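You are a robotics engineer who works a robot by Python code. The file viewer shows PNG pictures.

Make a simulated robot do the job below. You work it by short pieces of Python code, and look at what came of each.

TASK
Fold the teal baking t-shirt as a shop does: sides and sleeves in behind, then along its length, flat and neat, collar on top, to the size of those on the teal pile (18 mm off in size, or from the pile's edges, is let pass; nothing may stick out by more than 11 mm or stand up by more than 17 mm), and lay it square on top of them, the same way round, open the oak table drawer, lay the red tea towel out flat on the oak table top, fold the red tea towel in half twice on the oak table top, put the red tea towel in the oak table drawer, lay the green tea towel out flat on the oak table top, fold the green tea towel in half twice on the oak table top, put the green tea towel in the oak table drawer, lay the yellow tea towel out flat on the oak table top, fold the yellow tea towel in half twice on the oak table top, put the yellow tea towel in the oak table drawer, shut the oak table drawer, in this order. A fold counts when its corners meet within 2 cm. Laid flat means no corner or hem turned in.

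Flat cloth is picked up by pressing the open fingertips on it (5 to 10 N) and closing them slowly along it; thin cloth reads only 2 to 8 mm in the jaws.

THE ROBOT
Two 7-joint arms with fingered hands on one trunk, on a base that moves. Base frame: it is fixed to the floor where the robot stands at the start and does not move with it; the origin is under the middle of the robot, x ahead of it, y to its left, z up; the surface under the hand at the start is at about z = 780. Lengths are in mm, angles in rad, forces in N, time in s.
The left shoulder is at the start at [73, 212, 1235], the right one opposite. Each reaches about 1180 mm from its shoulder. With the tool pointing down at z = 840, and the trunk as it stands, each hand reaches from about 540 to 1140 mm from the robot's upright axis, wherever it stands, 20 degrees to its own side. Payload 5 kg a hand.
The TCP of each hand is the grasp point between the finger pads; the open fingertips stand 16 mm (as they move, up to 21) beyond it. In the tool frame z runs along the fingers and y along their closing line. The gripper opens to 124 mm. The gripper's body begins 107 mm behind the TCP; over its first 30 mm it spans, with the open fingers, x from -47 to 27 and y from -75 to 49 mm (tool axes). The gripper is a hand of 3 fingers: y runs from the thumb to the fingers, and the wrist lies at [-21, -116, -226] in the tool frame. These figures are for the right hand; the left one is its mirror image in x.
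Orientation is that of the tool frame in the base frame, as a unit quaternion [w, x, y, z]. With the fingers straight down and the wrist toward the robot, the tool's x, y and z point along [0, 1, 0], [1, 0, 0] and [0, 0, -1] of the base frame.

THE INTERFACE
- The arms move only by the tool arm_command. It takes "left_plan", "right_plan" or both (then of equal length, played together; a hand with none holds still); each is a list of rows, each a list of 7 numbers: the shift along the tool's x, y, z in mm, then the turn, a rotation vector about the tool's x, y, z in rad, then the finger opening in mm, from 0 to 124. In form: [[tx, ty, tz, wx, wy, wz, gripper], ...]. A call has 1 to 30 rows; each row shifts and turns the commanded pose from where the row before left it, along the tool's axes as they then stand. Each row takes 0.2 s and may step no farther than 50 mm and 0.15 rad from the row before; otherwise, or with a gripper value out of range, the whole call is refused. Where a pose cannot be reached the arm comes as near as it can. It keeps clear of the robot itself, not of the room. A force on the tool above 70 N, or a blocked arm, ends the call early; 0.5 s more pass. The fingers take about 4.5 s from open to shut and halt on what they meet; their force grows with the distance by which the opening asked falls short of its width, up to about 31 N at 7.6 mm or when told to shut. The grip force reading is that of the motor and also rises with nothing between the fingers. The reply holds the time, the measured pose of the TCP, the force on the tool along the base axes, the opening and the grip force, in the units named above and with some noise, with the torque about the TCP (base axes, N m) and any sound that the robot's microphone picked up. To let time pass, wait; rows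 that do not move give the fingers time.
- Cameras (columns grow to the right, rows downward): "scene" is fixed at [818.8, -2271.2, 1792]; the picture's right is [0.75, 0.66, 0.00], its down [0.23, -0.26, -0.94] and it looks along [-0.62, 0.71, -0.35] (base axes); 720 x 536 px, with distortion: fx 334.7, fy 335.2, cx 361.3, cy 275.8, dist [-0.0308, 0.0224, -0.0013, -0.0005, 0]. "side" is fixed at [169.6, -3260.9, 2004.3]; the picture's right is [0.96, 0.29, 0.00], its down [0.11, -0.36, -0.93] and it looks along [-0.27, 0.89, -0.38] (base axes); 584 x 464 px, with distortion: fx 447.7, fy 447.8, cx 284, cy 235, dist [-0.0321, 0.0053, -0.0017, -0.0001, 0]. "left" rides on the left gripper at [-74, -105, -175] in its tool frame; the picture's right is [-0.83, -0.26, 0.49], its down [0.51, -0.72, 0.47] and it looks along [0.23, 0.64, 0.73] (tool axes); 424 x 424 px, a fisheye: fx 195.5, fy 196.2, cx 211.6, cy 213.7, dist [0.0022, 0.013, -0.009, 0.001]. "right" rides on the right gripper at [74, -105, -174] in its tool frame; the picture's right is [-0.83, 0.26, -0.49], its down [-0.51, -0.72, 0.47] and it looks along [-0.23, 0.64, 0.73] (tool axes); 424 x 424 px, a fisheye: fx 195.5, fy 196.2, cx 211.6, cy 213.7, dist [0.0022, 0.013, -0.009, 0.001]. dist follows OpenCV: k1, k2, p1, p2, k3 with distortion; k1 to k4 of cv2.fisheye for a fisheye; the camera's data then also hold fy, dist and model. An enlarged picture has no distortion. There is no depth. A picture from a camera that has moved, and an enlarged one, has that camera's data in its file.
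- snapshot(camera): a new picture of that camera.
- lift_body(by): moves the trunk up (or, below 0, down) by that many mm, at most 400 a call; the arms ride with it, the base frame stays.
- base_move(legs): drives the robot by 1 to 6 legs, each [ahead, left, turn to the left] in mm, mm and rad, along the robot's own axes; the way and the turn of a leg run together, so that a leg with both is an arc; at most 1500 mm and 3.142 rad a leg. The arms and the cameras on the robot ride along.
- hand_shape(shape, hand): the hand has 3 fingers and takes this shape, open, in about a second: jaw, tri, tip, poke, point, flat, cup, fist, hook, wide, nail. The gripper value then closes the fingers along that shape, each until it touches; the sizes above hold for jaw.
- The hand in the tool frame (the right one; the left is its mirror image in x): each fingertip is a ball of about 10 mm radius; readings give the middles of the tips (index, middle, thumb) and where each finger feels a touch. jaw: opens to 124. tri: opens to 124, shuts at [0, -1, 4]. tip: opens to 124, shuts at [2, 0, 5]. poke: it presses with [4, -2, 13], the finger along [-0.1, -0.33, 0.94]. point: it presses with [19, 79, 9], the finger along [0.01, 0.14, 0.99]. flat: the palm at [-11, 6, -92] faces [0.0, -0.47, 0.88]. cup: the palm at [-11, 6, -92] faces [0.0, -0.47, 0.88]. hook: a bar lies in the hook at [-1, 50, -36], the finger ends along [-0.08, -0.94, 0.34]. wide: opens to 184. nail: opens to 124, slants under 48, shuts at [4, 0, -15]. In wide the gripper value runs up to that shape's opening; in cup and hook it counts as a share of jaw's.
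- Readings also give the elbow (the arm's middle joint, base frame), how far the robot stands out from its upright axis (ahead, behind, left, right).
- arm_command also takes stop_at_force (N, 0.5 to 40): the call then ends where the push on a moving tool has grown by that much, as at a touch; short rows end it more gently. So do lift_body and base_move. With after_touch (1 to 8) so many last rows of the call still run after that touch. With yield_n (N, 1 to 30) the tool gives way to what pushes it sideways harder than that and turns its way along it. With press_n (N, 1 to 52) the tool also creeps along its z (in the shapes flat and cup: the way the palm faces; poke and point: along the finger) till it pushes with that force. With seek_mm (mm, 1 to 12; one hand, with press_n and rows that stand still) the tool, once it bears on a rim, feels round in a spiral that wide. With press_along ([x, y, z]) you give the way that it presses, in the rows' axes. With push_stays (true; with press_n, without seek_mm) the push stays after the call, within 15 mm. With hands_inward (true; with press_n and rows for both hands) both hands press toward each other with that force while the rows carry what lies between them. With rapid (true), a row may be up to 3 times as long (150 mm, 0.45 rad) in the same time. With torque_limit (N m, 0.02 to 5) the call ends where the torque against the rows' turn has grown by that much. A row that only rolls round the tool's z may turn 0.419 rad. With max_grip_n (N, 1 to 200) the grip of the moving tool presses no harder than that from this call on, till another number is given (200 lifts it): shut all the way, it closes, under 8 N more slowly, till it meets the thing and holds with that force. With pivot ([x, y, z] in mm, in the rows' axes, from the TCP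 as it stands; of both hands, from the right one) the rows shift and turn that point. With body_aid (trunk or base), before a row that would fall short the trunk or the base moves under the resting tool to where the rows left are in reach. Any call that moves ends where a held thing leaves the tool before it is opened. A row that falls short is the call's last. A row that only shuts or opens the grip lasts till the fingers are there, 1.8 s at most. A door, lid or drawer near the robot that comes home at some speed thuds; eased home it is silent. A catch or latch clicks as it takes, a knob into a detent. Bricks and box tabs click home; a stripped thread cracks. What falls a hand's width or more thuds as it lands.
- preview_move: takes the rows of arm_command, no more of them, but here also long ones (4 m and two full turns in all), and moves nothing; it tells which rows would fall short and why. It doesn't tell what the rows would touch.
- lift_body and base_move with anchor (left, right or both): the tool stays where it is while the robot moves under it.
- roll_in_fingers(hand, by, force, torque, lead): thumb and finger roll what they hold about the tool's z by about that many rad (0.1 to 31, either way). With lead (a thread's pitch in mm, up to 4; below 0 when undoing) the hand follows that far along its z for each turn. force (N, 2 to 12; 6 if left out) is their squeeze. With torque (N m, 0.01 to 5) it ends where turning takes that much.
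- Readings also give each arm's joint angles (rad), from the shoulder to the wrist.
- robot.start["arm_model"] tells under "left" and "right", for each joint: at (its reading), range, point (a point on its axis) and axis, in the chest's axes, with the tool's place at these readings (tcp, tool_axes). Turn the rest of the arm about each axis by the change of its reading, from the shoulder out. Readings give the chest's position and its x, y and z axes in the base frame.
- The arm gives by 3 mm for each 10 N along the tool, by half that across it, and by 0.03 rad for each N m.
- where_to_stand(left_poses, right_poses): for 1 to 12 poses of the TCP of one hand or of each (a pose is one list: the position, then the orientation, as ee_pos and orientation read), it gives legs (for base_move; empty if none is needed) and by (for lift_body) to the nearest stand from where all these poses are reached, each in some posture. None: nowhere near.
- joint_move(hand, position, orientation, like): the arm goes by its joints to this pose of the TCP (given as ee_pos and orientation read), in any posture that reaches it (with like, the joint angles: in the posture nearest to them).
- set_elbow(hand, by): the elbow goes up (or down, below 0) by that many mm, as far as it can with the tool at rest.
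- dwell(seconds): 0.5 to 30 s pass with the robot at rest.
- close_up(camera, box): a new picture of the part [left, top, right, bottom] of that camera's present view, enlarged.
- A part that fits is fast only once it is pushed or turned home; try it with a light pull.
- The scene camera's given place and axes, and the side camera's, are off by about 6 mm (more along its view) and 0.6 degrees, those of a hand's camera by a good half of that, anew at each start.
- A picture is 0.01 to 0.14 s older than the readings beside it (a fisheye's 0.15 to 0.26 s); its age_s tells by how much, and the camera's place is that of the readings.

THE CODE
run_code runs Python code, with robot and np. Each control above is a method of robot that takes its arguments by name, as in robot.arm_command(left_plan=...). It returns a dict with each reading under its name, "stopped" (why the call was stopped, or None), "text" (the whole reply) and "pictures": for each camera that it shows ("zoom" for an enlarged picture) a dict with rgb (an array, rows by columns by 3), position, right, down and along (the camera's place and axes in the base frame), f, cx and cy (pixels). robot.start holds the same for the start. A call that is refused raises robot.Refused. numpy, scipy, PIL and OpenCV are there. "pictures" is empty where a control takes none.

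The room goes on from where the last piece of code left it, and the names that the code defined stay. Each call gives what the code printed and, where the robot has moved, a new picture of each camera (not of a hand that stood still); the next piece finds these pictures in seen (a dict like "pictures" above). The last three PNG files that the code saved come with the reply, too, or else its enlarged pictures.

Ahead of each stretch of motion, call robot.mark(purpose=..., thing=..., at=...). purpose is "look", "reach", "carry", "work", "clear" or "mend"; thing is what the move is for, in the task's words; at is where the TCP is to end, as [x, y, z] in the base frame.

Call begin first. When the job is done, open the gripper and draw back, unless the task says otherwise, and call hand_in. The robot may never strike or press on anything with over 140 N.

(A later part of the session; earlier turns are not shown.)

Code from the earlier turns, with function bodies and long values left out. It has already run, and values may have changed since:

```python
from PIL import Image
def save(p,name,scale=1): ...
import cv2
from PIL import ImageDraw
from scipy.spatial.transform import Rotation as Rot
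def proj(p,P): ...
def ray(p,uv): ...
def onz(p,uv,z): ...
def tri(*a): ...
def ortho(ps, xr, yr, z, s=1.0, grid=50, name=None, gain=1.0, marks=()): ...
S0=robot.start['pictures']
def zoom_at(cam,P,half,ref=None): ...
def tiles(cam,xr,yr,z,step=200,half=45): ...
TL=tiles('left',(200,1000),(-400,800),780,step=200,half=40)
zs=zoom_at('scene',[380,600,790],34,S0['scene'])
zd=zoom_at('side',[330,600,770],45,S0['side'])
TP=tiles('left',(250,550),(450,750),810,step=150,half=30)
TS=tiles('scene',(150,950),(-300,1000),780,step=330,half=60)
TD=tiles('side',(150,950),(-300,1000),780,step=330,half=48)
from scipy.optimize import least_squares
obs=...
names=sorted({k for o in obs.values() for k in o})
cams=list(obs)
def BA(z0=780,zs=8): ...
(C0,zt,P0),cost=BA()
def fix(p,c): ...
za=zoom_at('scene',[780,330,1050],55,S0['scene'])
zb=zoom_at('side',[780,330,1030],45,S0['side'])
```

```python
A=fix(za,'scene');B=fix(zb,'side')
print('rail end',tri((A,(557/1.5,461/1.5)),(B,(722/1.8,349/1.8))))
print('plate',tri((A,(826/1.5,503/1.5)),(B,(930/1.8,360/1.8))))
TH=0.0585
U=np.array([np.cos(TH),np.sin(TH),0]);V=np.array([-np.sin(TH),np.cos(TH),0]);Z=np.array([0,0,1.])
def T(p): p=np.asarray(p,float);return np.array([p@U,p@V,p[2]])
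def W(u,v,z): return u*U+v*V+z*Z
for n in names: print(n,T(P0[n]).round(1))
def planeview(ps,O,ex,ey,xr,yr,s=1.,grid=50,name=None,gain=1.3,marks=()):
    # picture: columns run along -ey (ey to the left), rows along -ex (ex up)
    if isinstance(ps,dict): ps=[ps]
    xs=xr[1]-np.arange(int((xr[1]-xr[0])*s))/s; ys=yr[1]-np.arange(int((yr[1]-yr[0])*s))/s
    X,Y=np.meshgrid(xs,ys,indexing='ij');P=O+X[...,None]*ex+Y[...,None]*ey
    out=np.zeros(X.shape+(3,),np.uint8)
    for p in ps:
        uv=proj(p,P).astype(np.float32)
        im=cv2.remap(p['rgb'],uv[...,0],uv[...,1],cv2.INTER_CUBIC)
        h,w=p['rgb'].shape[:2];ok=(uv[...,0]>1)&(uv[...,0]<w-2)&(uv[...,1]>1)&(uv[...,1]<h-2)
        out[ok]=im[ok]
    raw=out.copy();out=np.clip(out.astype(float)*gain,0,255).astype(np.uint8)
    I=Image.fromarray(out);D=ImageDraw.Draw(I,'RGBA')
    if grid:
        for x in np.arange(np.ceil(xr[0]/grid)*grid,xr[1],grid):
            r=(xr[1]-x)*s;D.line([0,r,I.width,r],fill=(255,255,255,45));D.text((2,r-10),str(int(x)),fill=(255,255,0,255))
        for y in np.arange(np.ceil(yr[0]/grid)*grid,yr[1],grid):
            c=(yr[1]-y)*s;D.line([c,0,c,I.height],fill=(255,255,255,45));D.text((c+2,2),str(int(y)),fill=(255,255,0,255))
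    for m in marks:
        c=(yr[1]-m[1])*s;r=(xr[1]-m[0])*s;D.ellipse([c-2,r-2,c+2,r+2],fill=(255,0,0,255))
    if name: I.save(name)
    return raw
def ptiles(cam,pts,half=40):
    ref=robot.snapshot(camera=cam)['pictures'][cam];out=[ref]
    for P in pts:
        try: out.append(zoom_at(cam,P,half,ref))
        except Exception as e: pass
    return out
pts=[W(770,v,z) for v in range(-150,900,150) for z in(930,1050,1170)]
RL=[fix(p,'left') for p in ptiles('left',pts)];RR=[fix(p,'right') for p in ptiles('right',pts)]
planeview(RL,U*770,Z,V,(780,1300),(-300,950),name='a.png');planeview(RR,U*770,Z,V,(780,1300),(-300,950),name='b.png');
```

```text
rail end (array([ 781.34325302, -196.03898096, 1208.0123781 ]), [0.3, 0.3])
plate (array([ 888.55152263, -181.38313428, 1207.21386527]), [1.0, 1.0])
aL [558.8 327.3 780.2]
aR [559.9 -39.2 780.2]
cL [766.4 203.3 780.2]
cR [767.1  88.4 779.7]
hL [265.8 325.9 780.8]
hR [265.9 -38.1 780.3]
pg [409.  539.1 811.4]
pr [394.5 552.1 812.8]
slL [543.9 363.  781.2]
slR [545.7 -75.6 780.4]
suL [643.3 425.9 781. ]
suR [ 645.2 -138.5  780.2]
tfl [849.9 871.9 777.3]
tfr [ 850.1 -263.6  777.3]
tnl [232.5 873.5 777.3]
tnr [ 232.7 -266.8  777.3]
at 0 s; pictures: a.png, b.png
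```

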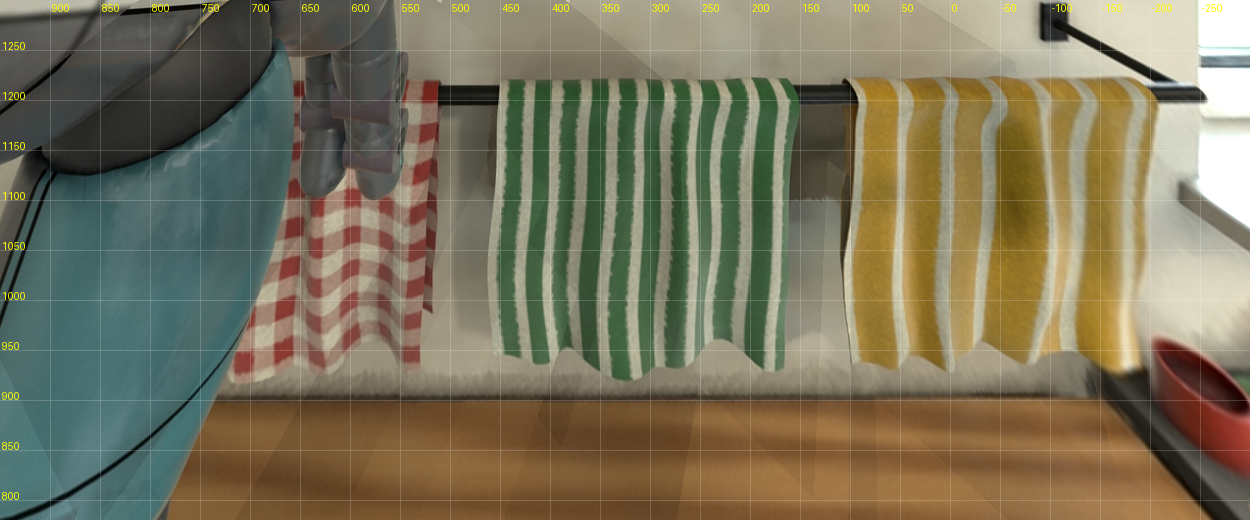

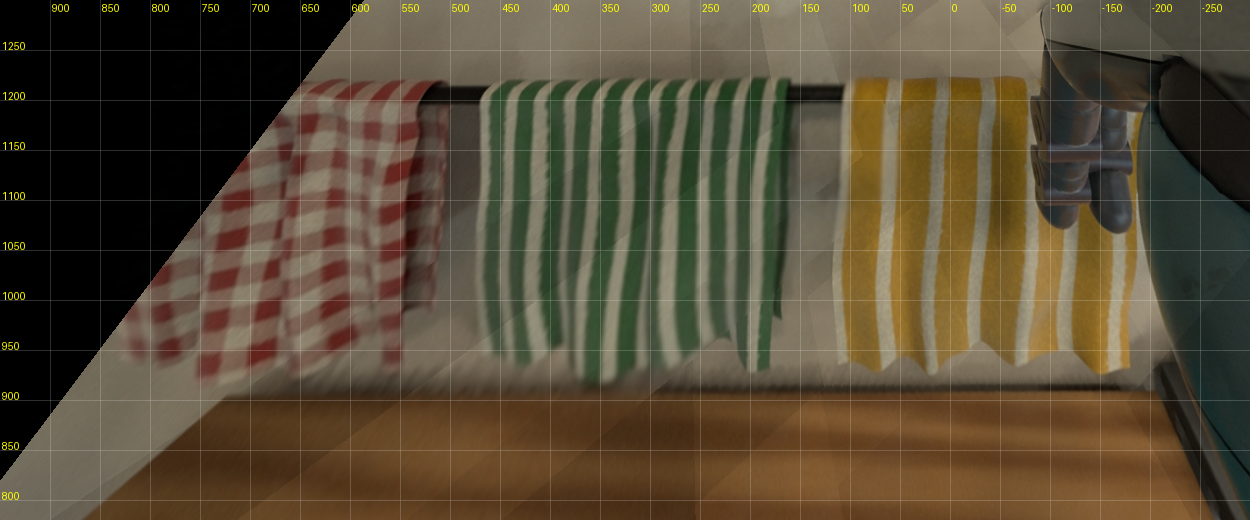

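```python
AM=robot.start['arm_model']
def fk(hand,q,full=False):
    m=AM[hand];R=np.eye(3);t=np.zeros(3);pts=[];axs=[]
    for i in range(7):
        a=np.array(m['axis'][i]);a=a/np.linalg.norm(a);p=np.array(m['point'][i])
        pts.append(R@p+t);axs.append(R@a)
        Ri=Rot.from_rotvec(a*(q[i]-m['at'][i])).as_matrix()
        t=t+R@(p-Ri@p);R=R@Ri
    P=R@np.array(m['tcp'])+t;Rt=R@np.array(m['tool_axes']).T
    return (P,Rt,np.array(pts),np.array(axs)) if full else (P,Rt)
def chest_of(r): return np.array(r['chest position']),np.array(r['chest axes']).T
cp0,cR0=chest_of(robot.start)
for h in('left','right'):
    P,Rt,pts,ax=fk(h,robot.start[h+'_joint angles'],True);print(h,cR0@P+cp0,(cR0@Rt).round(2),(pts@cR0.T+cp0).round(0))
def ik(hand,P,R,chest,q0,it=60,wm=0.0):
    cp,cR=chest;Pc=cR.T@(P-cp);Rc=cR.T@R;q=np.array(q0,float);rg=np.array(AM[hand]['range']);mid=rg.mean(1);hw=(rg[:,1]-rg[:,0])/2
    for k in range(it):
        p,Rt,pts,ax=fk(hand,q,True)
        e=np.r_[(Pc-p)/300,Rot.from_matrix(Rc@Rt.T).as_rotvec()]
        J=np.vstack([np.cross(ax,p-pts).T/300,ax.T])
        Ji=J.T@np.linalg.inv(J@J.T+1e-3*np.eye(6))
        g=-wm*((q-mid)/hw)**5 if k<it-8 else np.zeros(7)
        dq=Ji@e+(np.eye(7)-Ji@J)@g
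        n=np.abs(dq).max()
        if n>.3:dq*=.3/n
        q=np.clip(q+dq,rg[:,0]+.02,rg[:,1]-.02)
        if n<1e-4 and np.linalg.norm(e)<1e-3:break
    p,Rt,pts,ax=fk(hand,q,True)
    return q,np.linalg.norm(Pc-p),np.linalg.norm(Rot.from_matrix(Rc@Rt.T).as_rotvec()),pts@cR.T+cp,np.minimum(q-rg[:,0],rg[:,1]-q).min()
RT=Rot.from_rotvec([0,0,TH]).as_matrix()
RD=np.array([[0,1,0],[1,0,0],[0,0,-1.]]).T
def ori(yaw=0,pitch=0,roll=0):
    # degrees, table frame. yaw: thumb->finger direction from +u toward +v; pitch>0: fingers point toward that direction; roll>0: fingers point to its left
    return RT@Rot.from_euler('ZYX',[yaw,-pitch,roll],degrees=True).as_matrix()@RD
def chest_at(u,v,head=0,dz=0):
    Rb=Rot.from_rotvec([0,0,TH+head]).as_matrix();return W(u,v,dz)+Rb@cp0,Rb@cR0
def Rq(q): return Rot.from_quat([q[1],q[2],q[3],q[0]]).as_matrix()
def qR(R): x=Rot.from_matrix(R).as_quat();return [float(x[3]),float(x[0]),float(x[1]),float(x[2])]
print(ori(0,30,0).round(2),ori(0,0,30).round(2))
for bu in(-250,-320):
  ch=chest_at(bu,144)
  for h,p in(('right',(285,310,795)),('right',(285,160,795)),('left',(630,405,795)),('left',(630,70,795))):
    out=[]
    for yaw in(-135,-90,-45,0,45,90,135):
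        q,ep,er,pts,mg=ik(h,W(*p),ori(yaw),ch,robot.start[h+'_joint angles'],wm=.3)
        out.append((yaw,round(ep),round(er,2),round(mg,2),T(pts[3]).round(-1).astype(int).tolist()))
    print(bu,h,p);[print('    ',o) for o in out]
```

```text
left [ 414.0941885   530.3299923  1393.23704341] [[-0.    1.   -0.01]
 [ 1.    0.    0.  ]
 [ 0.   -0.01 -1.  ]] [[  73.  128. 1235.]
 [  73.  212. 1235.]
 [  15.  332. 1286.]
 [ -93.  619. 1426.]
 [  31.  617. 1502.]
 [ 300.  550. 1619.]
 [ 332.  550. 1575.]]
right [5.10093938e+02 7.77727125e-01 1.31463056e+03] [[-0.    1.    0.01]
 [ 1.    0.    0.01]
 [ 0.01  0.01 -1.  ]] [[  73. -128. 1235.]
 [  73. -212. 1235.]
 [ 171. -294. 1299.]
 [ 413. -458. 1466.]
 [ 426. -318. 1505.]
 [ 393.  -22. 1539.]
 [ 426.  -21. 1496.]]
[[-0.06  0.86  0.5 ]
 [ 1.    0.05  0.03]
 [ 0.    0.5  -0.87]] [[-0.05  1.   -0.03]
 [ 0.86  0.06  0.5 ]
 [ 0.5   0.   -0.87]]
-250 right (285, 310, 795)
     (-135, 0, np.float64(0.0), np.float64(0.32), [300, 0, 1190])
     (-90, 0, np.float64(0.0), np.float64(0.25), [290, 30, 1230])
     (-45, 0, np.float64(0.0), np.float64(0.31), [300, 10, 1240])
     (0, 0, np.float64(0.0), np.float64(0.45), [300, -90, 1210])
     (45, 0, np.float64(0.0), np.float64(0.31), [260, -220, 1100])
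     (90, 0, np.float64(0.0), np.float64(0.12), [290, -90, 1360])
     (135, 62, np.float64(1.29), np.float64(0.02), [230, -130, 990])
-250 right (285, 160, 795)
     (-135, 0, np.float64(0.0), np.float64(0.36), [300, -140, 1210])
     (-90, 0, np.float64(0.0), np.float64(0.33), [300, -100, 1250])
     (-45, 0, np.float64(0.0), np.float64(0.36), [300, -130, 1250])
     (0, 0, np.float64(0.0), np.float64(0.25), [250, -270, 1160])
     (45, 0, np.float64(0.0), np.float64(0.28), [160, -370, 1090])
     (90, 21, np.float64(0.43), np.float64(0.02), [220, -340, 1230])
     (135, 67, np.float64(1.38), np.float64(0.02), [180, -250, 970])
-250 left (630, 405, 795)
     (-135, 14, np.float64(0.01), np.float64(0.02), [290, 390, 1130])
     (-90, 0, np.float64(0.0), np.float64(0.57), [210, 570, 1050])
     (-45, 0, np.float64(0.0), np.float64(0.93), [140, 630, 1000])
     (0, 0, np.float64(0.0), np.float64(0.09), [210, 630, 1280])
     (45, 22, np.float64(0.03), np.float64(0.02), [240, 600, 1240])
     (90, 135, np.float64(0.17), np.float64(0.02), [240, 600, 1200])
     (135, 232, np.float64(0.29), np.float64(0.02), [240, 600, 1200])
-250 left (630, 70, 795)
     (-135, 378, np.float64(0.46), np.float64(0.02), [240, 600, 1210])
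     (-90, 271, np.float64(0.31), np.float64(0.02), [240, 600, 1210])
     (-45, 208, np.float64(0.24), np.float64(0.02), [240, 600, 1210])
     (0, 255, np.float64(0.3), np.float64(0.02), [240, 600, 1210])
     (45, 359, np.float64(0.44), np.float64(0.02), [240, 600, 1210])
     (90, 440, np.float64(0.58), np.float64(0.02), [240, 600, 1210])
     (135, 450, np.float64(0.39), np.float64(0.02), [240, 600, 1210])
-320 right (285, 310, 795)
     (-135, 0, np.float64(0.0), np.float64(0.26), [220, 20, 1180])
     (-90, 0, np.float64(0.0), np.float64(0.26), [220, 30, 1220])
     (-45, 0, np.float64(0.0), np.float64(0.35), [230, -10, 1230])
     (0, 0, np.float64(0.0), np.float64(0.45), [230, -110, 1200])
     (45, 0, np.float64(0.0), np.float64(0.42), [200, -220, 1130])
     (90, 21, np.float64(0.43), np.float64(0.02), [200, -210, 1160])
     (135, 70, np.float64(1.45), np.float64(0.02), [170, -90, 1000])
-320 right (285, 160, 795)
     (-135, 0, np.float64(0.0), np.float64(0.31), [230, -130, 1210])
     (-90, 0, np.float64(0.0), np.float64(0.32), [230, -110, 1240])
     (-45, 0, np.float64(0.0), np.float64(0.39), [220, -160, 1240])
     (0, 0, np.float64(0.0), np.float64(0.29), [180, -280, 1160])
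     (45, 0, np.float64(0.0), np.float64(0.43), [120, -360, 1120])
     (90, 32, np.float64(0.67), np.float64(0.02), [120, -340, 1110])
     (135, 73, np.float64(1.51), np.float64(0.02), [130, -210, 980])
-320 left (630, 405, 795)
     (-135, 79, np.float64(0.06), np.float64(0.13), [210, 450, 1120])
     (-90, 16, np.float64(0.01), np.float64(0.05), [220, 430, 1140])
     (-45, 24, np.float64(0.02), np.float64(0.02), [170, 600, 1200])
     (0, 14, np.float64(0.02), np.float64(0.02), [170, 600, 1240])
     (45, 94, np.float64(0.11), np.float64(0.02), [170, 600, 1210])
     (90, 234, np.float64(0.27), np.float64(0.02), [170, 600, 1200])
     (135, 348, np.float64(0.42), np.float64(0.02), [170, 600, 1200])
-320 left (630, 70, 795)
     (-135, 468, np.float64(0.55), np.float64(0.02), [170, 600, 1210])
     (-90, 361, np.float64(0.4), np.float64(0.02), [170, 600, 1210])
     (-45, 286, np.float64(0.31), np.float64(0.02), [170, 600, 1210])
     (0, 319, np.float64(0.35), np.float64(0.02), [170, 600, 1210])
     (45, 419, np.float64(0.49), np.float64(0.02), [170, 600, 1210])
     (90, 507, np.float64(0.63), np.float64(0.02), [170, 600, 1210])
     (135, 530, np.float64(0.49), np.float64(0.02), [170, 600, 1200])
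at 0 s; pictures: none, as the robot has not moved
```

```python
def rod(a,t):
    c,s=np.cos(t),np.sin(t);x,y,z=a;C=1-c
    return np.array([[c+x*x*C,x*y*C-z*s,x*z*C+y*s],[y*x*C+z*s,c+y*y*C,y*z*C-x*s],[z*x*C-y*s,z*y*C+x*s,c+z*z*C]])
MD={h:dict(a=[np.array(a)/np.linalg.norm(a) for a in AM[h]['axis']],p=[np.array(p) for p in AM[h]['point']],at=np.array(AM[h]['at']),tcp=np.array(AM[h]['tcp']),R=Rot.from_matrix(np.array(AM[h]['tool_axes']).T).as_matrix(),rg=np.array(AM[h]['range'])) for h in('left','right')}
def fk(hand,q,full=False):
    m=MD[hand];R=np.eye(3);t=np.zeros(3);pts=[];axs=[]
    for i in range(7):
        a=m['a'][i];p=m['p'][i];pts.append(R@p+t);axs.append(R@a)
        Ri=rod(a,q[i]-m['at'][i]);t=t+R@(p-Ri@p);R=R@Ri
    P=R@m['tcp']+t;Rt=R@m['R']
    return (P,Rt,np.array(pts),np.array(axs)) if full else (P,Rt)
def ik(hand,P,R,chest,q0,wm=.02,wq=0.):
    cp,cR=chest;Pc=cR.T@(P-cp);Rc=cR.T@R;rg=MD[hand]['rg'];mid=rg.mean(1);hw=(rg[:,1]-rg[:,0])/2
    q0=np.clip(np.array(q0,float),rg[:,0]+.011,rg[:,1]-.011)
    def f(q):
        p,Rt=fk(hand,q);return np.r_[(p-Pc)/200,Rot.from_matrix(Rt@Rc.T).as_rotvec(),wm*((q-mid)/hw)**3,wq*(q-q0)]
    def jac(q):
        p,Rt,pts,ax=fk(hand,q,True)
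        return np.vstack([np.cross(ax,p-pts).T/200,ax.T,np.diag(wm*3*((q-mid)/hw)**2/hw),wq*np.eye(7)])
    q=least_squares(f,q0,jac,bounds=(rg[:,0]+.01,rg[:,1]-.01),max_nfev=60).x
    p,Rt,pts,ax=fk(hand,q,True)
    return q,float(np.linalg.norm(Pc-p)),float(np.linalg.norm(Rot.from_matrix(Rc@Rt.T).as_rotvec())),pts@cR.T+cp,float(np.minimum(q-rg[:,0],rg[:,1]-q).min())
rng=np.random.default_rng(0)
def ikall(hand,P,R,chest,n=10):
    rg=MD[hand]['rg'];sols=[]
    for k in range(n):
        s=ik(hand,P,R,chest,rg[:,0]+(rg[:,1]-rg[:,0])*(.15+.7*rng.random(7)))
        if s[1]<3 and s[2]<.02 and not any(np.abs(s[0]-o[0]).max()<.5 for o in sols): sols.append(s)
    return sorted(sols,key=lambda s:-s[4])
ch=chest_at(-250,144)
for h,p in(('right',(285,310,795)),('left',(285,-20,795)),('left',(630,405,795)),('left',(630,70,795))):
    print(h,p)
    for yaw in(-90,-45,0,45,90):
        for s in ikall(h,W(*p),ori(yaw),ch)[:2]: print('   ',yaw,s[0].round(2),round(s[4],2),T(s[3][3]).round(-1))
print(robot.where_to_stand(left_poses=[list(W(630,405,795))+qR(ori(0)),list(W(630,70,795))+qR(ori(0))],right_poses=[list(W(285,310,795))+qR(ori(0)),list(W(285,160,795))+qR(ori(0))]))
```

```text
right (285, 310, 795)
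    -90 [ 2.07 -0.15 -2.05  1.59 -1.47  1.73  0.15] 0.25 [ 290.   30. 1230.]
    -90 [ 2.03 -0.13 -2.02  1.59  1.64 -1.77 -2.99] 0.01 [ 290.   30. 1210.]
    -45 [ 2.1  -0.09 -2.08  1.84 -1.91  1.66 -0.35] 0.31 [ 300.   10. 1240.]
    -45 [ 1.98 -0.03 -1.99  1.84  1.13 -1.79  2.73] 0.22 [ 300.  -20. 1190.]
    0 [ 2.02  0.12 -2.04  2.05 -2.42  1.48 -1.01] 0.44 [ 300.  -90. 1200.]
    0 [ 1.76  0.22 -1.81  2.05  0.57 -1.66  1.9 ] 0.35 [ 280. -140. 1090.]
    45 [ 1.45  0.42 -1.47  2.08  0.54 -1.26  0.86] 0.44 [ 200. -230.  980.]
    90 [ 1.5   0.44 -1.42  1.91  1.18 -1.01 -0.18] 0.6 [ 210. -240. 1000.]
    90 [ 1.11  0.29 -0.97  1.91 -2.15  1.38  2.75] 0.25 [ 120. -180.  870.]
left (285, -20, 795)
    -90 [ 1.45  0.43 -1.36  1.91  1.16 -1.06 -0.21] 0.6 [200. 520. 990.]
    -90 [ 1.11  0.29 -0.97  1.91 -2.15  1.38  2.75] 0.25 [110. 470. 870.]
    -45 [ 1.31  0.4  -1.32  2.08  0.51 -1.33  0.73] 0.43 [160. 510. 930.]
    -45 [ 1.75  0.41 -1.78  2.08 -2.55  1.09 -2.01] 0.31 [ 250.  510. 1100.]
    0 [ 1.76  0.22 -1.81  2.05  0.56 -1.66  1.9 ] 0.35 [ 270.  430. 1090.]
    0 [ 0.73 -0.04 -0.88  2.05 -0.33 -1.8   0.76] 0.2 [-40. 310. 780.]
    45 [ 2.1  -0.09 -2.08  1.85 -1.92  1.66 -0.35] 0.31 [ 300.  280. 1240.]
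    45 [ 1.98 -0.03 -1.99  1.85  1.13 -1.79  2.74] 0.22 [ 300.  310. 1190.]
    90 [ 2.07 -0.14 -2.05  1.6  -1.47  1.73  0.15] 0.26 [ 290.  260. 1230.]
    90 [ 2.03 -0.13 -2.02  1.6   1.64 -1.76 -2.99] 0.01 [ 290.  260. 1210.]
left (630, 405, 795)
    -90 [ 1.6   0.54 -1.05  0.83  1.75 -1.4  -1.45] 0.61 [ 210.  580. 1070.]
    -90 [ 1.99 -0.16  2.08  0.83  1.76  1.57  0.84] 0.24 [ 300.  310. 1190.]
    -45 [ 1.42  0.71 -0.95  1.27  1.35 -1.   -0.46] 1.01 [ 140.  650. 1030.]
    -45 [ 1.4   0.69 -0.89  1.27 -1.83  1.03  2.67] 0.33 [ 140.  640. 1020.]
    0 [ 1.46  0.76 -1.12  1.48  0.73 -1.05  0.75] 0.96 [ 140.  660. 1040.]
    0 [ 1.09  0.4  -0.34  1.48  0.37 -1.32  0.28] 0.68 [100. 530. 890.]
    45 [ 1.93  0.64 -1.84  1.43 -2.3   1.31 -1.33] 0.57 [ 220.  610. 1180.]
    45 [ 1.63  0.65 -1.37  1.43  0.6  -1.47  1.62] 0.53 [ 190.  620. 1080.]
    90 [ 1.99  0.42 -1.97  1.12 -1.92  1.6  -0.79] 0.4 [ 270.  520. 1190.]
    90 [ 1.89  0.45 -1.78  1.12  1.07 -1.69  2.31] 0.32 [ 260.  530. 1160.]
left (630, 70, 795)
    -90 [ 1.75  0.19 -1.44  0.82 -1.26  1.08  2.01] 0.6 [ 280.  410. 1100.]
    -90 [ 1.64  0.16 -1.14  0.82  1.61 -1.2  -1.11] 0.56 [ 270.  400. 1060.]
    -45 [ 1.56  0.31 -1.21  1.23  1.04 -0.95  0.05] 0.71 [ 240.  470. 1030.]
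    -45 [ 1.3   0.12 -0.67  1.23 -2.45  1.21  2.94] 0.06 [190. 390. 930.]
    0 [ 1.4   0.18 -1.    1.32  0.34 -1.34  0.89] 0.58 [210. 410. 960.]
    45 [ 1.95  0.05 -1.92  1.1  -2.13  1.44 -1.14] 0.45 [ 300.  350. 1170.]
    45 [ 1.79  0.08 -1.62  1.1   0.75 -1.58  1.89] 0.43 [ 290.  360. 1110.]
    90 [ 1.87 -0.22 -1.88  0.52 -1.89  1.74 -0.79] 0.18 [ 270.  220. 1140.]
    90 [ 1.75 -0.21 -1.46  0.52  0.79 -1.84  2.28] 0.17 [ 260.  220. 1100.]
{'stopped': None, 'text': 'legs: []\nby: 0.0', 'legs': [], 'by': 0.0, 'pictures': {}}
at 0 s; pictures: scene, side
```

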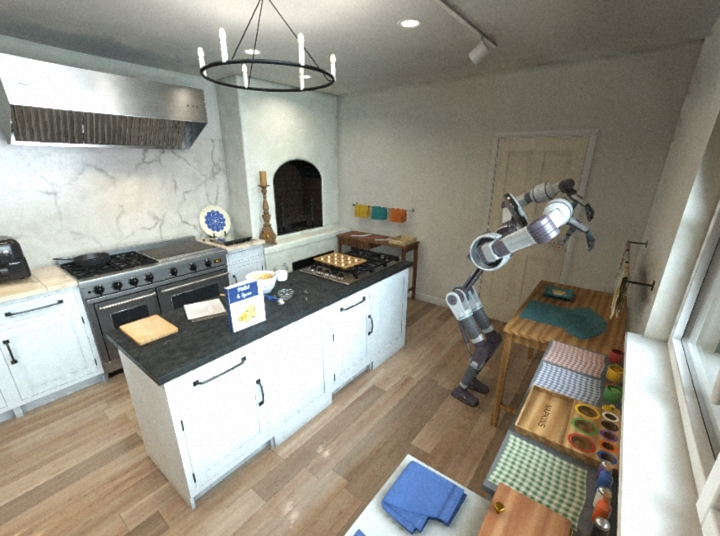

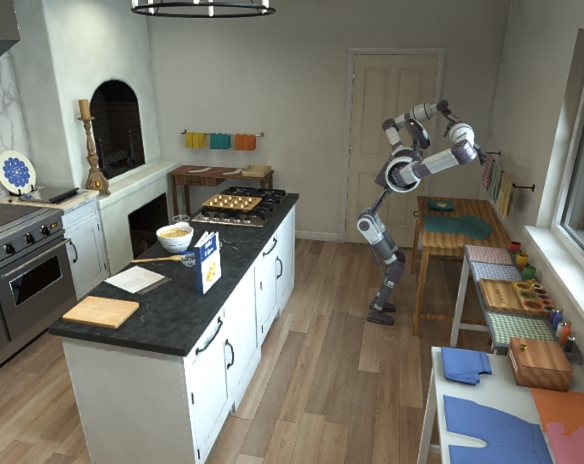

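```python
from scipy.interpolate import CubicSpline, PchipInterpolator
from scipy.spatial.transform import Slerp
ST=dict(robot.start);CMD={};HS=('left','right')
def meas(h): return np.array(ST[h+'_ee_pos']),Rq(ST[h+'_orientation'])
def sync(*hs):
    for h in hs or HS: CMD[h]=meas(h)
GR={'left':124.,'right':124.}
def upd(r):
    for k,v in r.items():
        if k not in('pictures',): ST[k]=v
    return r
def ang(R):
    y,p,r=Rot.from_matrix(RT.T@R@RD.T).as_euler('ZYX',degrees=True);return np.array([y,-p,r])
def rep(r=None,tips=False):
    if r is not None and r.get('stopped'): print('STOPPED',r['stopped'])
    for h in HS:
        p,R=meas(h)
        print(h,T(p).round(1),ang(R).round(1),'open',ST[h+'_opening'],'gf',ST[h+'_gripper_force'],'F',T(ST[h+'_contact_force']).round(1),'q',np.round(ST[h+'_joint angles'],2),'dcmd',(T(p-CMD[h][0]).round(1) if h in CMD else None))
        if tips: print('    tips',ST[h+'_fingertips'],[T(p+R@np.array(t)).round(1).tolist() for t in ST[h+'_fingertips']])
    if r is not None:
        ex=[l for l in r['text'].split('\n') if not l.startswith(('left_ee','right_ee','left_ori','right_ori','left_contact','right_contact','left_torque','right_torque','left_open','right_open','left_gripper','right_gripper','left_shape','right_shape','left_fingertips','right_fingertips','left_joint','right_joint','left_elbow','right_elbow','chest axes'))]
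        print(' | '.join(ex))
def torows(h,poses):
    p,R=CMD[h];rows=[]
    for (P,Q,g) in poses:
        rows.append([float(x) for x in np.r_[R.T@(P-p),Rot.from_matrix(R.T@Q).as_rotvec(),g]]);p,R=P,Q
    return rows
def curve(h,wps,n,ease=True,ts=None):
    # wps: (uvz or None, (yaw,pitch,roll) or matrix or None, grip or None)
    P=[CMD[h][0]];Rs=[CMD[h][1]];G=[GR[h]]
    for p,o,g in wps:
        P.append(P[-1] if p is None else W(*p));Rs.append(Rs[-1] if o is None else (o if np.shape(o)==(3,3) else ori(*o)));G.append(G[-1] if g is None else g)
    P=np.array(P)
    if ts is None:
        d=[max(np.linalg.norm(P[i+1]-P[i]),333*np.linalg.norm(Rot.from_matrix(Rs[i].T@Rs[i+1]).as_rotvec()),1e-3) for i in range(len(P)-1)]
        ts=np.r_[0,np.cumsum(d)]
    ts=np.array(ts,float)/ts[-1]
    f=PchipInterpolator(ts,P);sl=Slerp(ts,Rot.from_matrix(np.array(Rs)))
    w=np.ones(n)
    if ease and n>=5: w[0]=.5;w[-1]=.35;w[-2]=.75
    s=np.clip(np.cumsum(w)/w.sum(),0,1)
    return [(f(x),sl(x).as_matrix(),float(np.interp(x,ts,G))) for x in s]
def fits(rows,step=50,rot=.15): return all(np.linalg.norm(r[:3])<=step-.01 and np.linalg.norm(r[3:6])<=rot-.001 for r in rows)
def plan(left=None,right=None,step=45,rot=.14,n=None,ease=True,ts=None):
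    w={h:x for h,x in(('left',left),('right',right)) if x}
    for k in([n] if n else range(1,150)):
        ps={h:curve(h,w[h],k,ease,ts) for h in w}
        if n or all(fits(torows(h,ps[h]),step,rot) for h in w): return ps
def play(ps,**kw):
    n=len(next(iter(ps.values())));k=int(np.ceil(n/30));m=int(np.ceil(n/k))
    for i in range(0,n,m):
        a={h+'_plan':torows(h,ps[h][i:i+m]) for h in ps}
        r=upd(robot.arm_command(**a,**kw))
        for h in ps: CMD[h]=ps[h][min(i+m,n)-1][:2];GR[h]=ps[h][min(i+m,n)-1][2]
        if r['stopped'] or 'press_n' in kw or 'yield_n' in kw: sync(*ps)
        if r['stopped']: break
    return r
def prev(ps):
    n=len(next(iter(ps.values())));idx=np.unique(np.round(np.linspace(0,n-1,min(n,30))).astype(int))
    print(n,'rows:',robot.preview_move(**{h+'_plan':torows(h,[ps[h][i] for i in idx]) for h in ps})['text'])
def go(left=None,right=None,step=45,rot=.14,n=None,ease=True,ts=None,**kw): return play(plan(left,right,step,rot,n,ease,ts),**kw)
def mark(purpose,thing,uvz): robot.mark(purpose=purpose,thing=thing,at=[round(float(x),1) for x in W(*uvz)])
def base_to(u,v,head=0.,via=(),**kw):
    x,y,a=ST['robot x, y, heading'];legs=[]
    for (uu,vv,hh) in list(via)+[(u,v,head)]:
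        t=W(uu,vv,0);d=np.array([t[0]-x,t[1]-y]);da=TH+hh-a
        # a leg with a turn is an arc
        am=a+da/2;k=1 if abs(da)<1e-6 else (da/2)/np.sin(da/2)
        legs.append([float(k*(d[0]*np.cos(am)+d[1]*np.sin(am))),float(k*(-d[0]*np.sin(am)+d[1]*np.cos(am))),float(da)]);x,y,a=t[0],t[1],a+da
    r=upd(robot.base_move(legs=legs,**kw));sync();return r
def jm(h,p,o,like):
    r=upd(robot.joint_move(hand=h,position=[float(x) for x in W(*p)],orientation=qR(ori(*o)),like=[float(x) for x in like]));CMD[h]=(W(*p),ori(*o));return r
sync()
mark('reach','teal baking t-shirt',(286,305,880))
r=base_to(-230,144);rep(r)
ch=chest_of(ST)
qr=ik('right',W(286,300,900),ori(90),ch,[1.5,.44,-1.42,1.91,1.18,-1.01,-.18]);ql=ik('left',W(635,400,900),ori(-90),ch,[1.6,.54,-1.05,.83,1.75,-1.4,-1.45])
print(qr[0].round(2),qr[1:3],T(qr[3][3]),ql[0].round(2),ql[1:3],T(ql[3][3]))
prev(plan(left=[((635,400,900),(-90,0,0),36)]))
prev(plan(right=[((286,300,900),(90,0,0),36)]))
```

```text
left [ 183.2  682.2 1393.4] [ 0.2 -0.3  0.2] open 123.7 gf 0.0 F [-0.4  0.1  0.3] q [ 1.33  2.14 -0.26  2.    2.08 -1.35  0.23] dcmd [0. 0. 0.]
right [ 278.8  152.2 1315.6] [-0.   0.5  0.3] open 123.7 gf 0.0 F [-0.3  0.2  0. ] q [ 2.63  0.61 -1.38  2.2  -1.53  1.72 -1.55] dcmd [0. 0. 0.]
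t: 2.4 | trunk travel left (down, up): [-430.0, 134.0] | robot x, y, heading: [-239.1, 140.8, 0.061] | stands out: [600.0, 260.0, 710.0, 540.0] | chest position: [-184.8, 140.9, 1244.4]
[ 1.63  0.48 -1.37  2.06  1.28 -1.09 -0.07] (0.010188697334600812, 5.1485931236445574e-05) [ 247.10834501 -250.48647202 1064.07795122] [ 1.71  0.64 -1.13  1.03  1.84 -1.42 -1.28] (0.007599546645849251, 0.0001456050882391629) [ 226.5677083   623.20886238 1114.96546312]
18 rows: every row is in reach
left fingertips at the last pose, as now bent (base frame): [[607.0, 365.0, 895.0], [632.0, 367.0, 893.0], [607.0, 508.0, 897.0]]
13 rows: right hand would fall short: row 13 (row 13: joint 7 at its end (1 is at the shoulder); short by 3.0 mm and 0.017 rad; another posture of the arm reaches the last pose; with body_aid the robot looks for a place from which the rows are in reach)
right fingertips at the last pose, as now bent (base frame): [[255.0, 386.0, 895.0], [280.0, 388.0, 894.0], [273.0, 244.0, 897.0]]
at 2 s; pictures: scene, right, left, side
```

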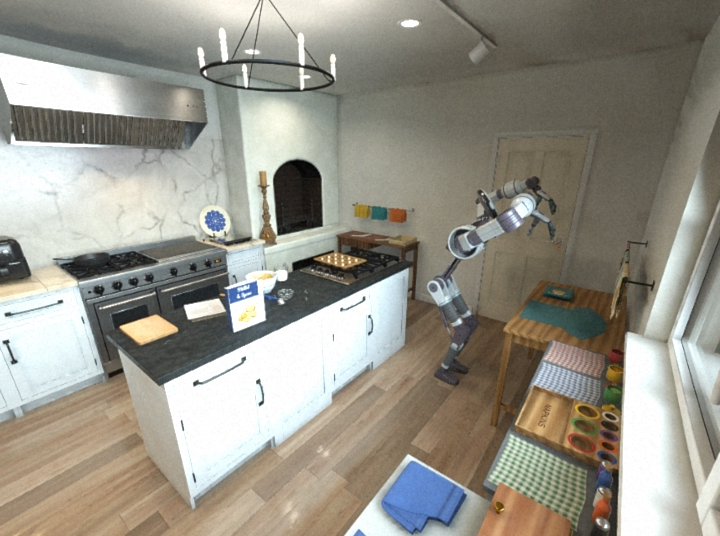

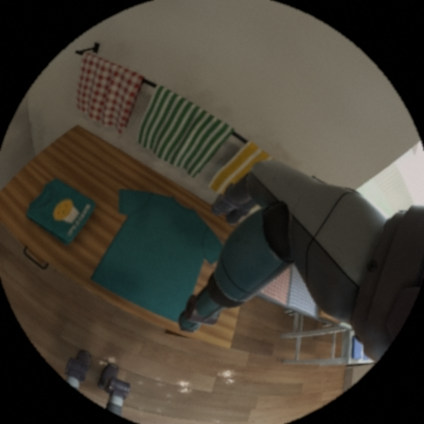

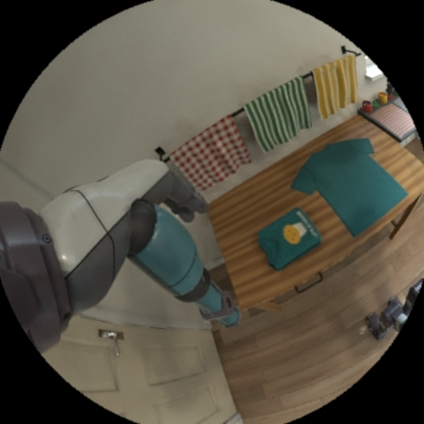

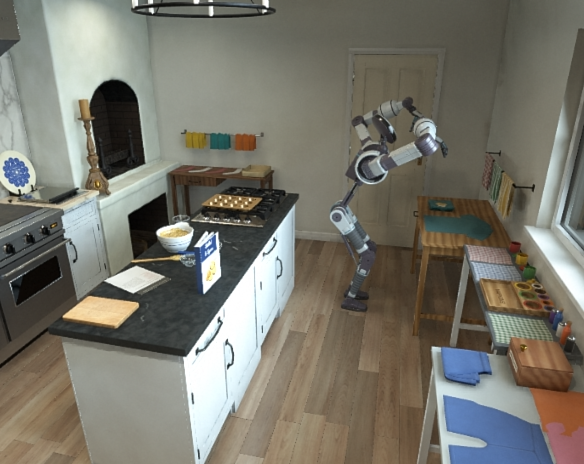

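```python
def tv(ps,ur,vr,z,s=1.,name='a.png',gain=1.5,grid=50,marks=()): return planeview(ps,Z*z,U,V,ur,vr,s,grid,name,gain,marks)
def gridpts(ur,vr,z,step): return [W(u,v,z) for u in np.arange(ur[0]+step/2,ur[1]+step/2-1,step) for v in np.arange(vr[0]+step/2,vr[1]+step/2-1,step)]
pp=gridpts((200,860),(-280,880),780,200)+[W(230,v,700) for v in(300,450,600,750)]+[W(770,v,z) for v in range(-150,900,150) for z in(950,1150)]
V1={h:ptiles(h,pp,36) for h in HS};V1['pose']={h:meas(h) for h in HS}
planeview(V1['left'],U*238,Z,V,(550,820),(100,900),s=1.5,name='c.png',gain=2)
mark('reach','teal baking t-shirt',(286,300,900))
r=jm('right',(286,300,900),(90,0,0),qr[0]);rep(r)
mark('reach','teal baking t-shirt',(635,400,860))
r=go(left=[((560,450,1000),(-70,0,0),60),((635,402,860),(-90,0,0),36)],right=[((286,303,870),None,60),((286,305,850),(90,0,0),36)],n=22);rep(r,True)
```

```text
left [ 184.9  681.  1393.3] [ 0.1 -0.4  0.3] open 123.7 gf 0.0 F [-0.7 -0.2 -0.3] q [ 1.33  2.14 -0.26  2.    2.08 -1.35  0.23] dcmd [ 1.7 -1.2 -0.1]
right [285.8 299.8 900. ] [90.1  0.1 -0.2] open 123.8 gf 0.1 F [ 0.3 -0.1 -0.1] q [ 1.61  0.48 -1.35  2.06  1.27 -1.11 -0.07] dcmd [-0.2 -0.2  0. ]
t: 7.6 | trunk travel left (down, up): [-430.0, 134.0] | robot x, y, heading: [-239.1, 140.8, 0.061] | stands out: [600.0, 260.0, 710.0, 480.0] | chest position: [-183.3, 140.2, 1245.0]
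left [635.5 401.6 858.1] [-90.   -0.2  -0.2] open 35.8 gf 0.1 F [-0.2  0.   0.4] q [-1.07  2.52  1.11  0.99  2.54 -1.1  -1.54] dcmd [ 0.5 -0.4 -1.9]
    tips [[-7.9, 26.4, 4.5], [14.4, 27.8, 4.7], [1.0, -26.9, 3.6]] [[627.5, 375.3, 853.5], [649.8, 373.8, 853.2], [636.5, 428.5, 854.6]]
right [285.7 304.5 850.5] [90.1  0.1 -0.2] open 33.8 gf 0.1 F [0.  0.1 0. ] q [ 1.55  0.47 -1.39  2.02  1.21 -1.06 -0.11] dcmd [-0.3 -0.5  0.5]
    tips [[7.5, 26.8, 6.0], [-15.5, 27.8, 5.2], [-0.1, -29.1, 3.6]] [[278.2, 331.3, 844.5], [301.2, 332.4, 845.4], [285.9, 275.4, 846.8]]
t: 12.6 | left joints allow a turn about the tool's z of: [0.175, -0.873] | right joints allow a turn about the tool's z of: [1.571, -3.142] | trunk travel left (down, up): [-430.0, 134.0] | robot x, y, heading: [-239.1, 140.8, 0.061] | stands out: [940.0, 260.0, 550.0, 470.0] | chest position: [-183.5, 140.1, 1245.7]
at 13 s; pictures: scene, right, left, side, c.png
```

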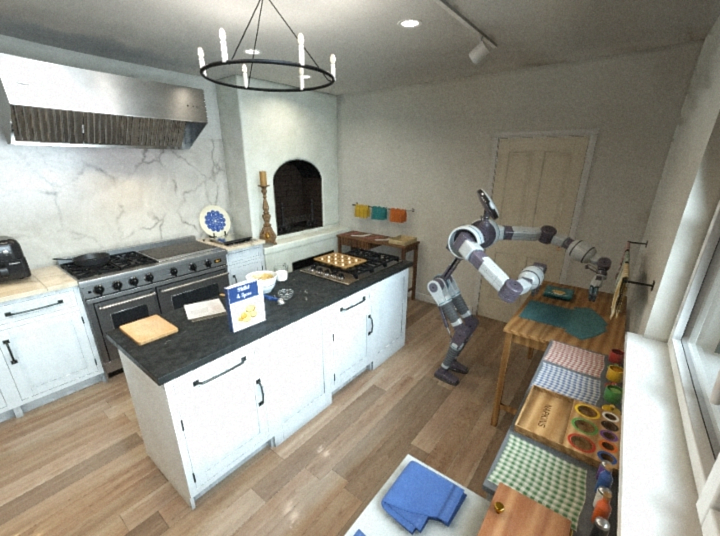

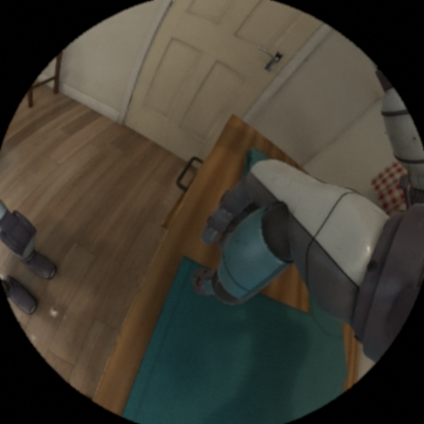

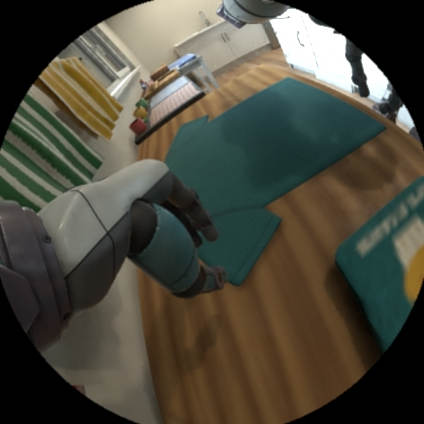

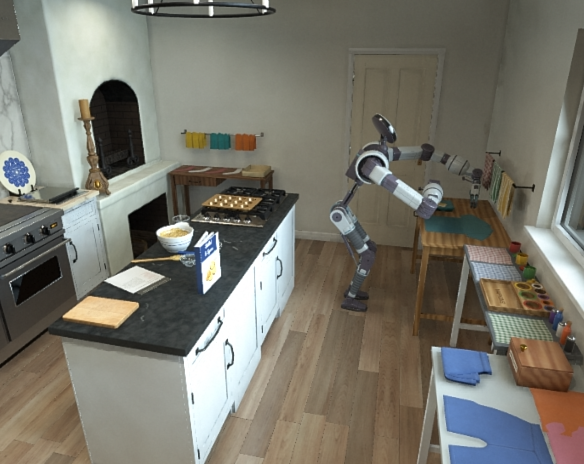

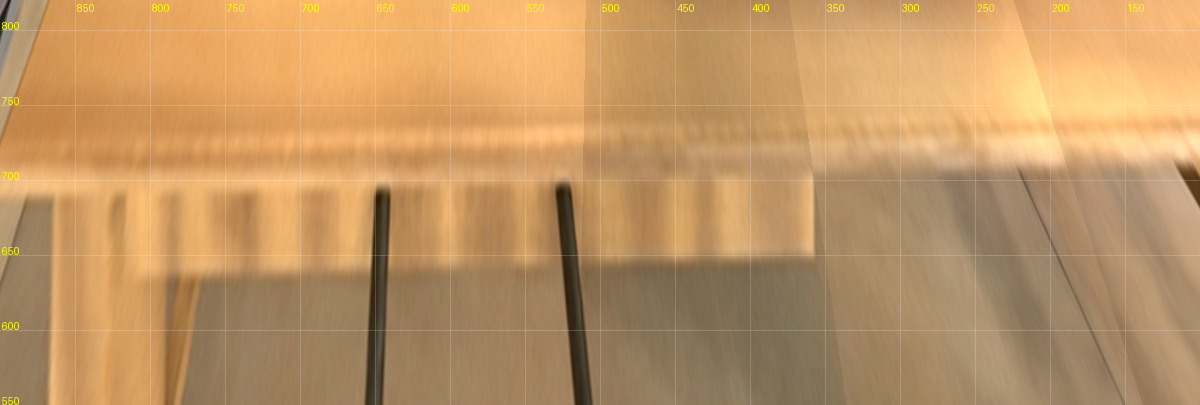

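```python
prev(plan(left=[((635,402,790),(-90,0,0),None),((635,300,900),(-90,-10,0),None),((635,180,900),(-90,-20,0),None),((635,90,800),(-90,-30,0),None)]))
ch=chest_of(ST);q0=np.array(ST['left_joint angles']);q1=ik('left',W(635,402,860),ori(-90),ch,ql[0])[0];print(q1.round(2))
for s in np.linspace(0,1,9):
    P,R,pts,_=fk('left',q0+(q1-q0)*s,True);print(T(ch[1]@P+ch[0]).round(0),T(ch[1]@pts[3]+ch[0]).round(0))
V2={'left':ptiles('left',[W(640,425,780),W(545,363,780),W(560,327,780),W(266,326,780),W(266,-38,780),W(500,470,800),W(645,-138,780),W(560,-39,780)],45),'right':ptiles('right',[W(266,326,780),W(266,150,780),W(560,327,780),W(232,873,777),W(200,590,700)],45),'pose':{h:meas(h) for h in HS}}
tv(V2['left'],(200,800),(-200,600),781,1.5,'a.png');tv(V2['right'],(150,650),(0,600),781,1.5,'b.png');
```

```text
16 rows: left hand would fall short: row 7, 8, 9, 10, 11, 12, 13, 14, 15, 16 (row 7: joint 1, 2 at its end (1 is at the shoulder); short by 21.0 mm and 0.017 rad; another posture of the arm reaches the last pose; with body_aid the robot looks for a place from which the rows are in reach)
left fingertips at the last pose, as now bent (base frame): [[622.0, 106.0, 780.0], [645.0, 106.0, 780.0], [628.0, 152.0, 809.0]]
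[ 1.65  0.63 -1.11  1.    1.81 -1.4  -1.32]
[635. 402. 858.] [ 251.  614. 1230.]
[623. 684. 998.] [ 163.  707. 1332.]
[ 507.  909. 1078.] [  43.  779. 1366.]
[ 365. 1036. 1046.] [ -65.  825. 1325.]
[ 284. 1050.  927.] [-121.  841. 1231.]
[306. 958. 796.] [-104.  825. 1123.]
[410. 792. 727.] [ -19.  780. 1045.]
[537. 593. 753.] [ 105.  708. 1032.]
[635. 402. 860.] [ 224.  616. 1095.]
at 13 s; pictures: scene, side, a.png, b.png
```

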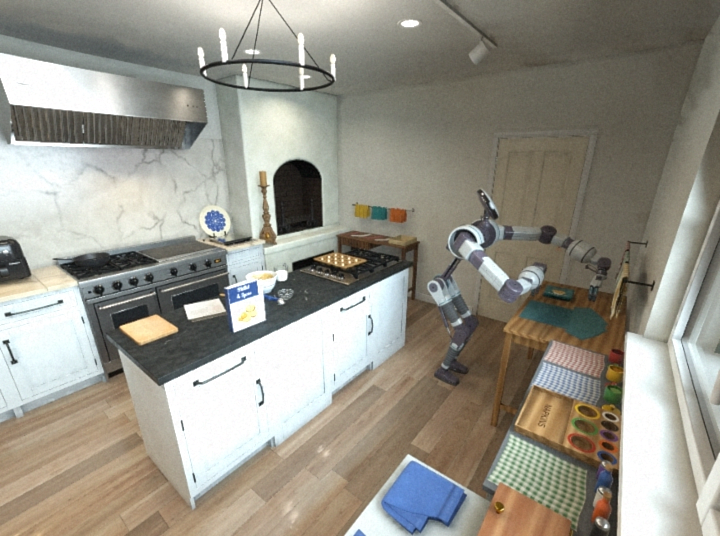

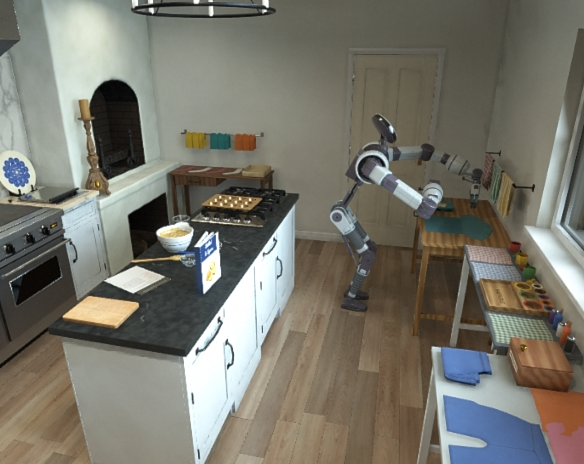

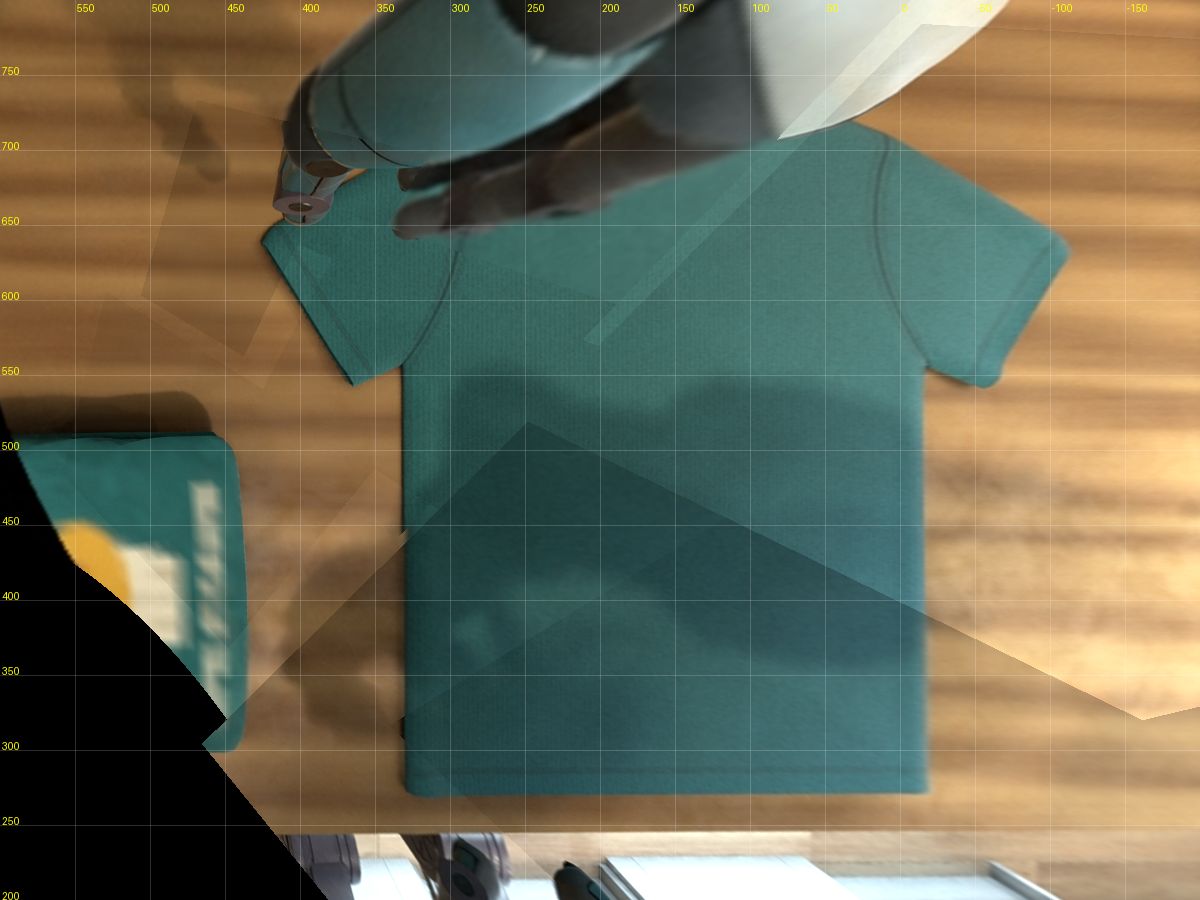

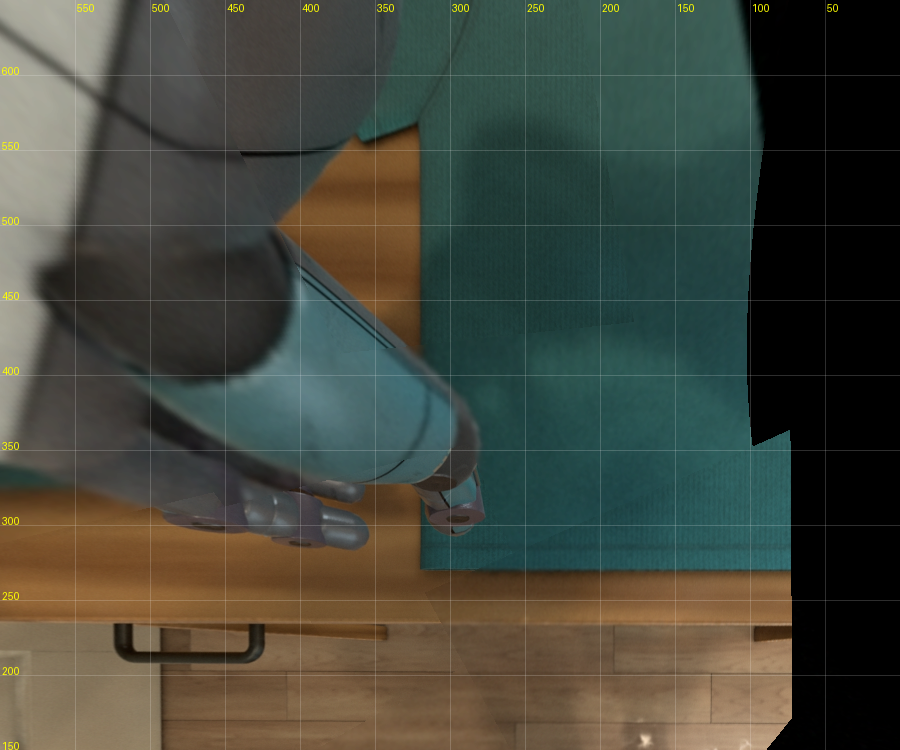

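```python
def track(h,ps,q,ch,wm=.02,wq=.1):
    out=[]
    for P,R,g in ps:
        s=ik(h,P,R,ch,q,wm,wq);q=s[0];out.append(s)
    return out
qe=ik('left',W(600,420,940),ori(-90),ch,q1)[0]
for mid,yaw in(((380,720,1020),-40),((330,760,1050),-30),((300,700,1050),-45),((250,720,1100),-45),((400,760,1080),-10),((230,600,1050),-70)):
    ps=plan(left=[(mid,(yaw,0,0),None)]);tr=track('left',ps['left'],q0,ch);qa=tr[-1][0]
    path=np.array([T(ch[1]@fk('left',qa+(qe-qa)*s)[0]+ch[0]) for s in np.linspace(0,1,9)])
    print(mid,yaw,qa.round(2),round(tr[-1][1]),path.round(0).astype(int).tolist())
    prev(ps)
```

```text
(380, 720, 1020) -40 [-0.43  1.53  0.96  1.75  1.92 -1.07 -0.63] 0 [[380, 720, 1020], [359, 766, 985], [353, 776, 937], [369, 750, 888], [406, 694, 852], [455, 620, 838], [507, 541, 850], [556, 470, 885], [600, 420, 940]]
12 rows: every row is in reach
left fingertips at the last pose, as now bent (base frame): [[355.0, 718.0, 1015.0], [369.0, 736.0, 1015.0], [316.0, 757.0, 1017.0]]
(330, 760, 1050) -30 [-0.39  1.37  1.07  1.83  1.77 -1.2  -0.46] 0 [[330, 760, 1050], [325, 779, 999], [337, 767, 944], [367, 726, 895], [412, 664, 864], [463, 590, 853], [513, 517, 864], [558, 457, 893], [600, 420, 940]]
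13 rows: every row is in reach
left fingertips at the last pose, as now bent (base frame): [[306.0, 758.0, 1045.0], [318.0, 778.0, 1045.0], [262.0, 790.0, 1047.0]]
(300, 700, 1050) -45 [-0.41  1.37  1.09  1.92  1.88 -1.26 -0.63] 0 [[300, 700, 1050], [304, 725, 1005], [321, 722, 955], [355, 690, 909], [402, 636, 877], [454, 569, 864], [506, 503, 871], [554, 449, 896], [600, 420, 940]]
13 rows: every row is in reach
left fingertips at the last pose, as now bent (base frame): [[275.0, 692.0, 1045.0], [291.0, 709.0, 1045.0], [240.0, 734.0, 1047.0]]
(250, 720, 1100) -45 [-0.37  1.28  1.22  1.95  1.9  -1.44 -0.61] 0 [[250, 720, 1100], [267, 733, 1047], [299, 721, 991], [344, 683, 942], [398, 625, 908], [454, 557, 891], [506, 492, 892], [554, 442, 908], [600, 420, 940]]
14 rows: every row is in reach
left fingertips at the last pose, as now bent (base frame): [[223.0, 709.0, 1094.0], [239.0, 725.0, 1094.0], [188.0, 751.0, 1097.0]]
(400, 760, 1080) -10 [-0.21  1.5   0.89  1.8   1.56 -1.13 -0.  ] 0 [[400, 760, 1080], [380, 792, 1028], [378, 789, 970], [396, 755, 916], [431, 695, 879], [475, 620, 863], [520, 542, 869], [562, 472, 896], [600, 420, 940]]
13 rows: every row is in reach
left fingertips at the last pose, as now bent (base frame): [[382.0, 770.0, 1075.0], [385.0, 793.0, 1075.0], [329.0, 785.0, 1077.0]]
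(230, 600, 1050) -70 [-0.44  1.35  1.11  2.12  2.03 -1.36 -0.85] 0 [[230, 600, 1050], [253, 633, 1017], [284, 642, 975], [326, 625, 933], [378, 586, 901], [435, 533, 883], [492, 478, 883], [547, 437, 901], [600, 420, 940]]
13 rows: every row is in reach
left fingertips at the last pose, as now bent (base frame): [[199.0, 584.0, 1045.0], [221.0, 592.0, 1045.0], [185.0, 637.0, 1047.0]]
at 13 s; pictures: scene, side
```

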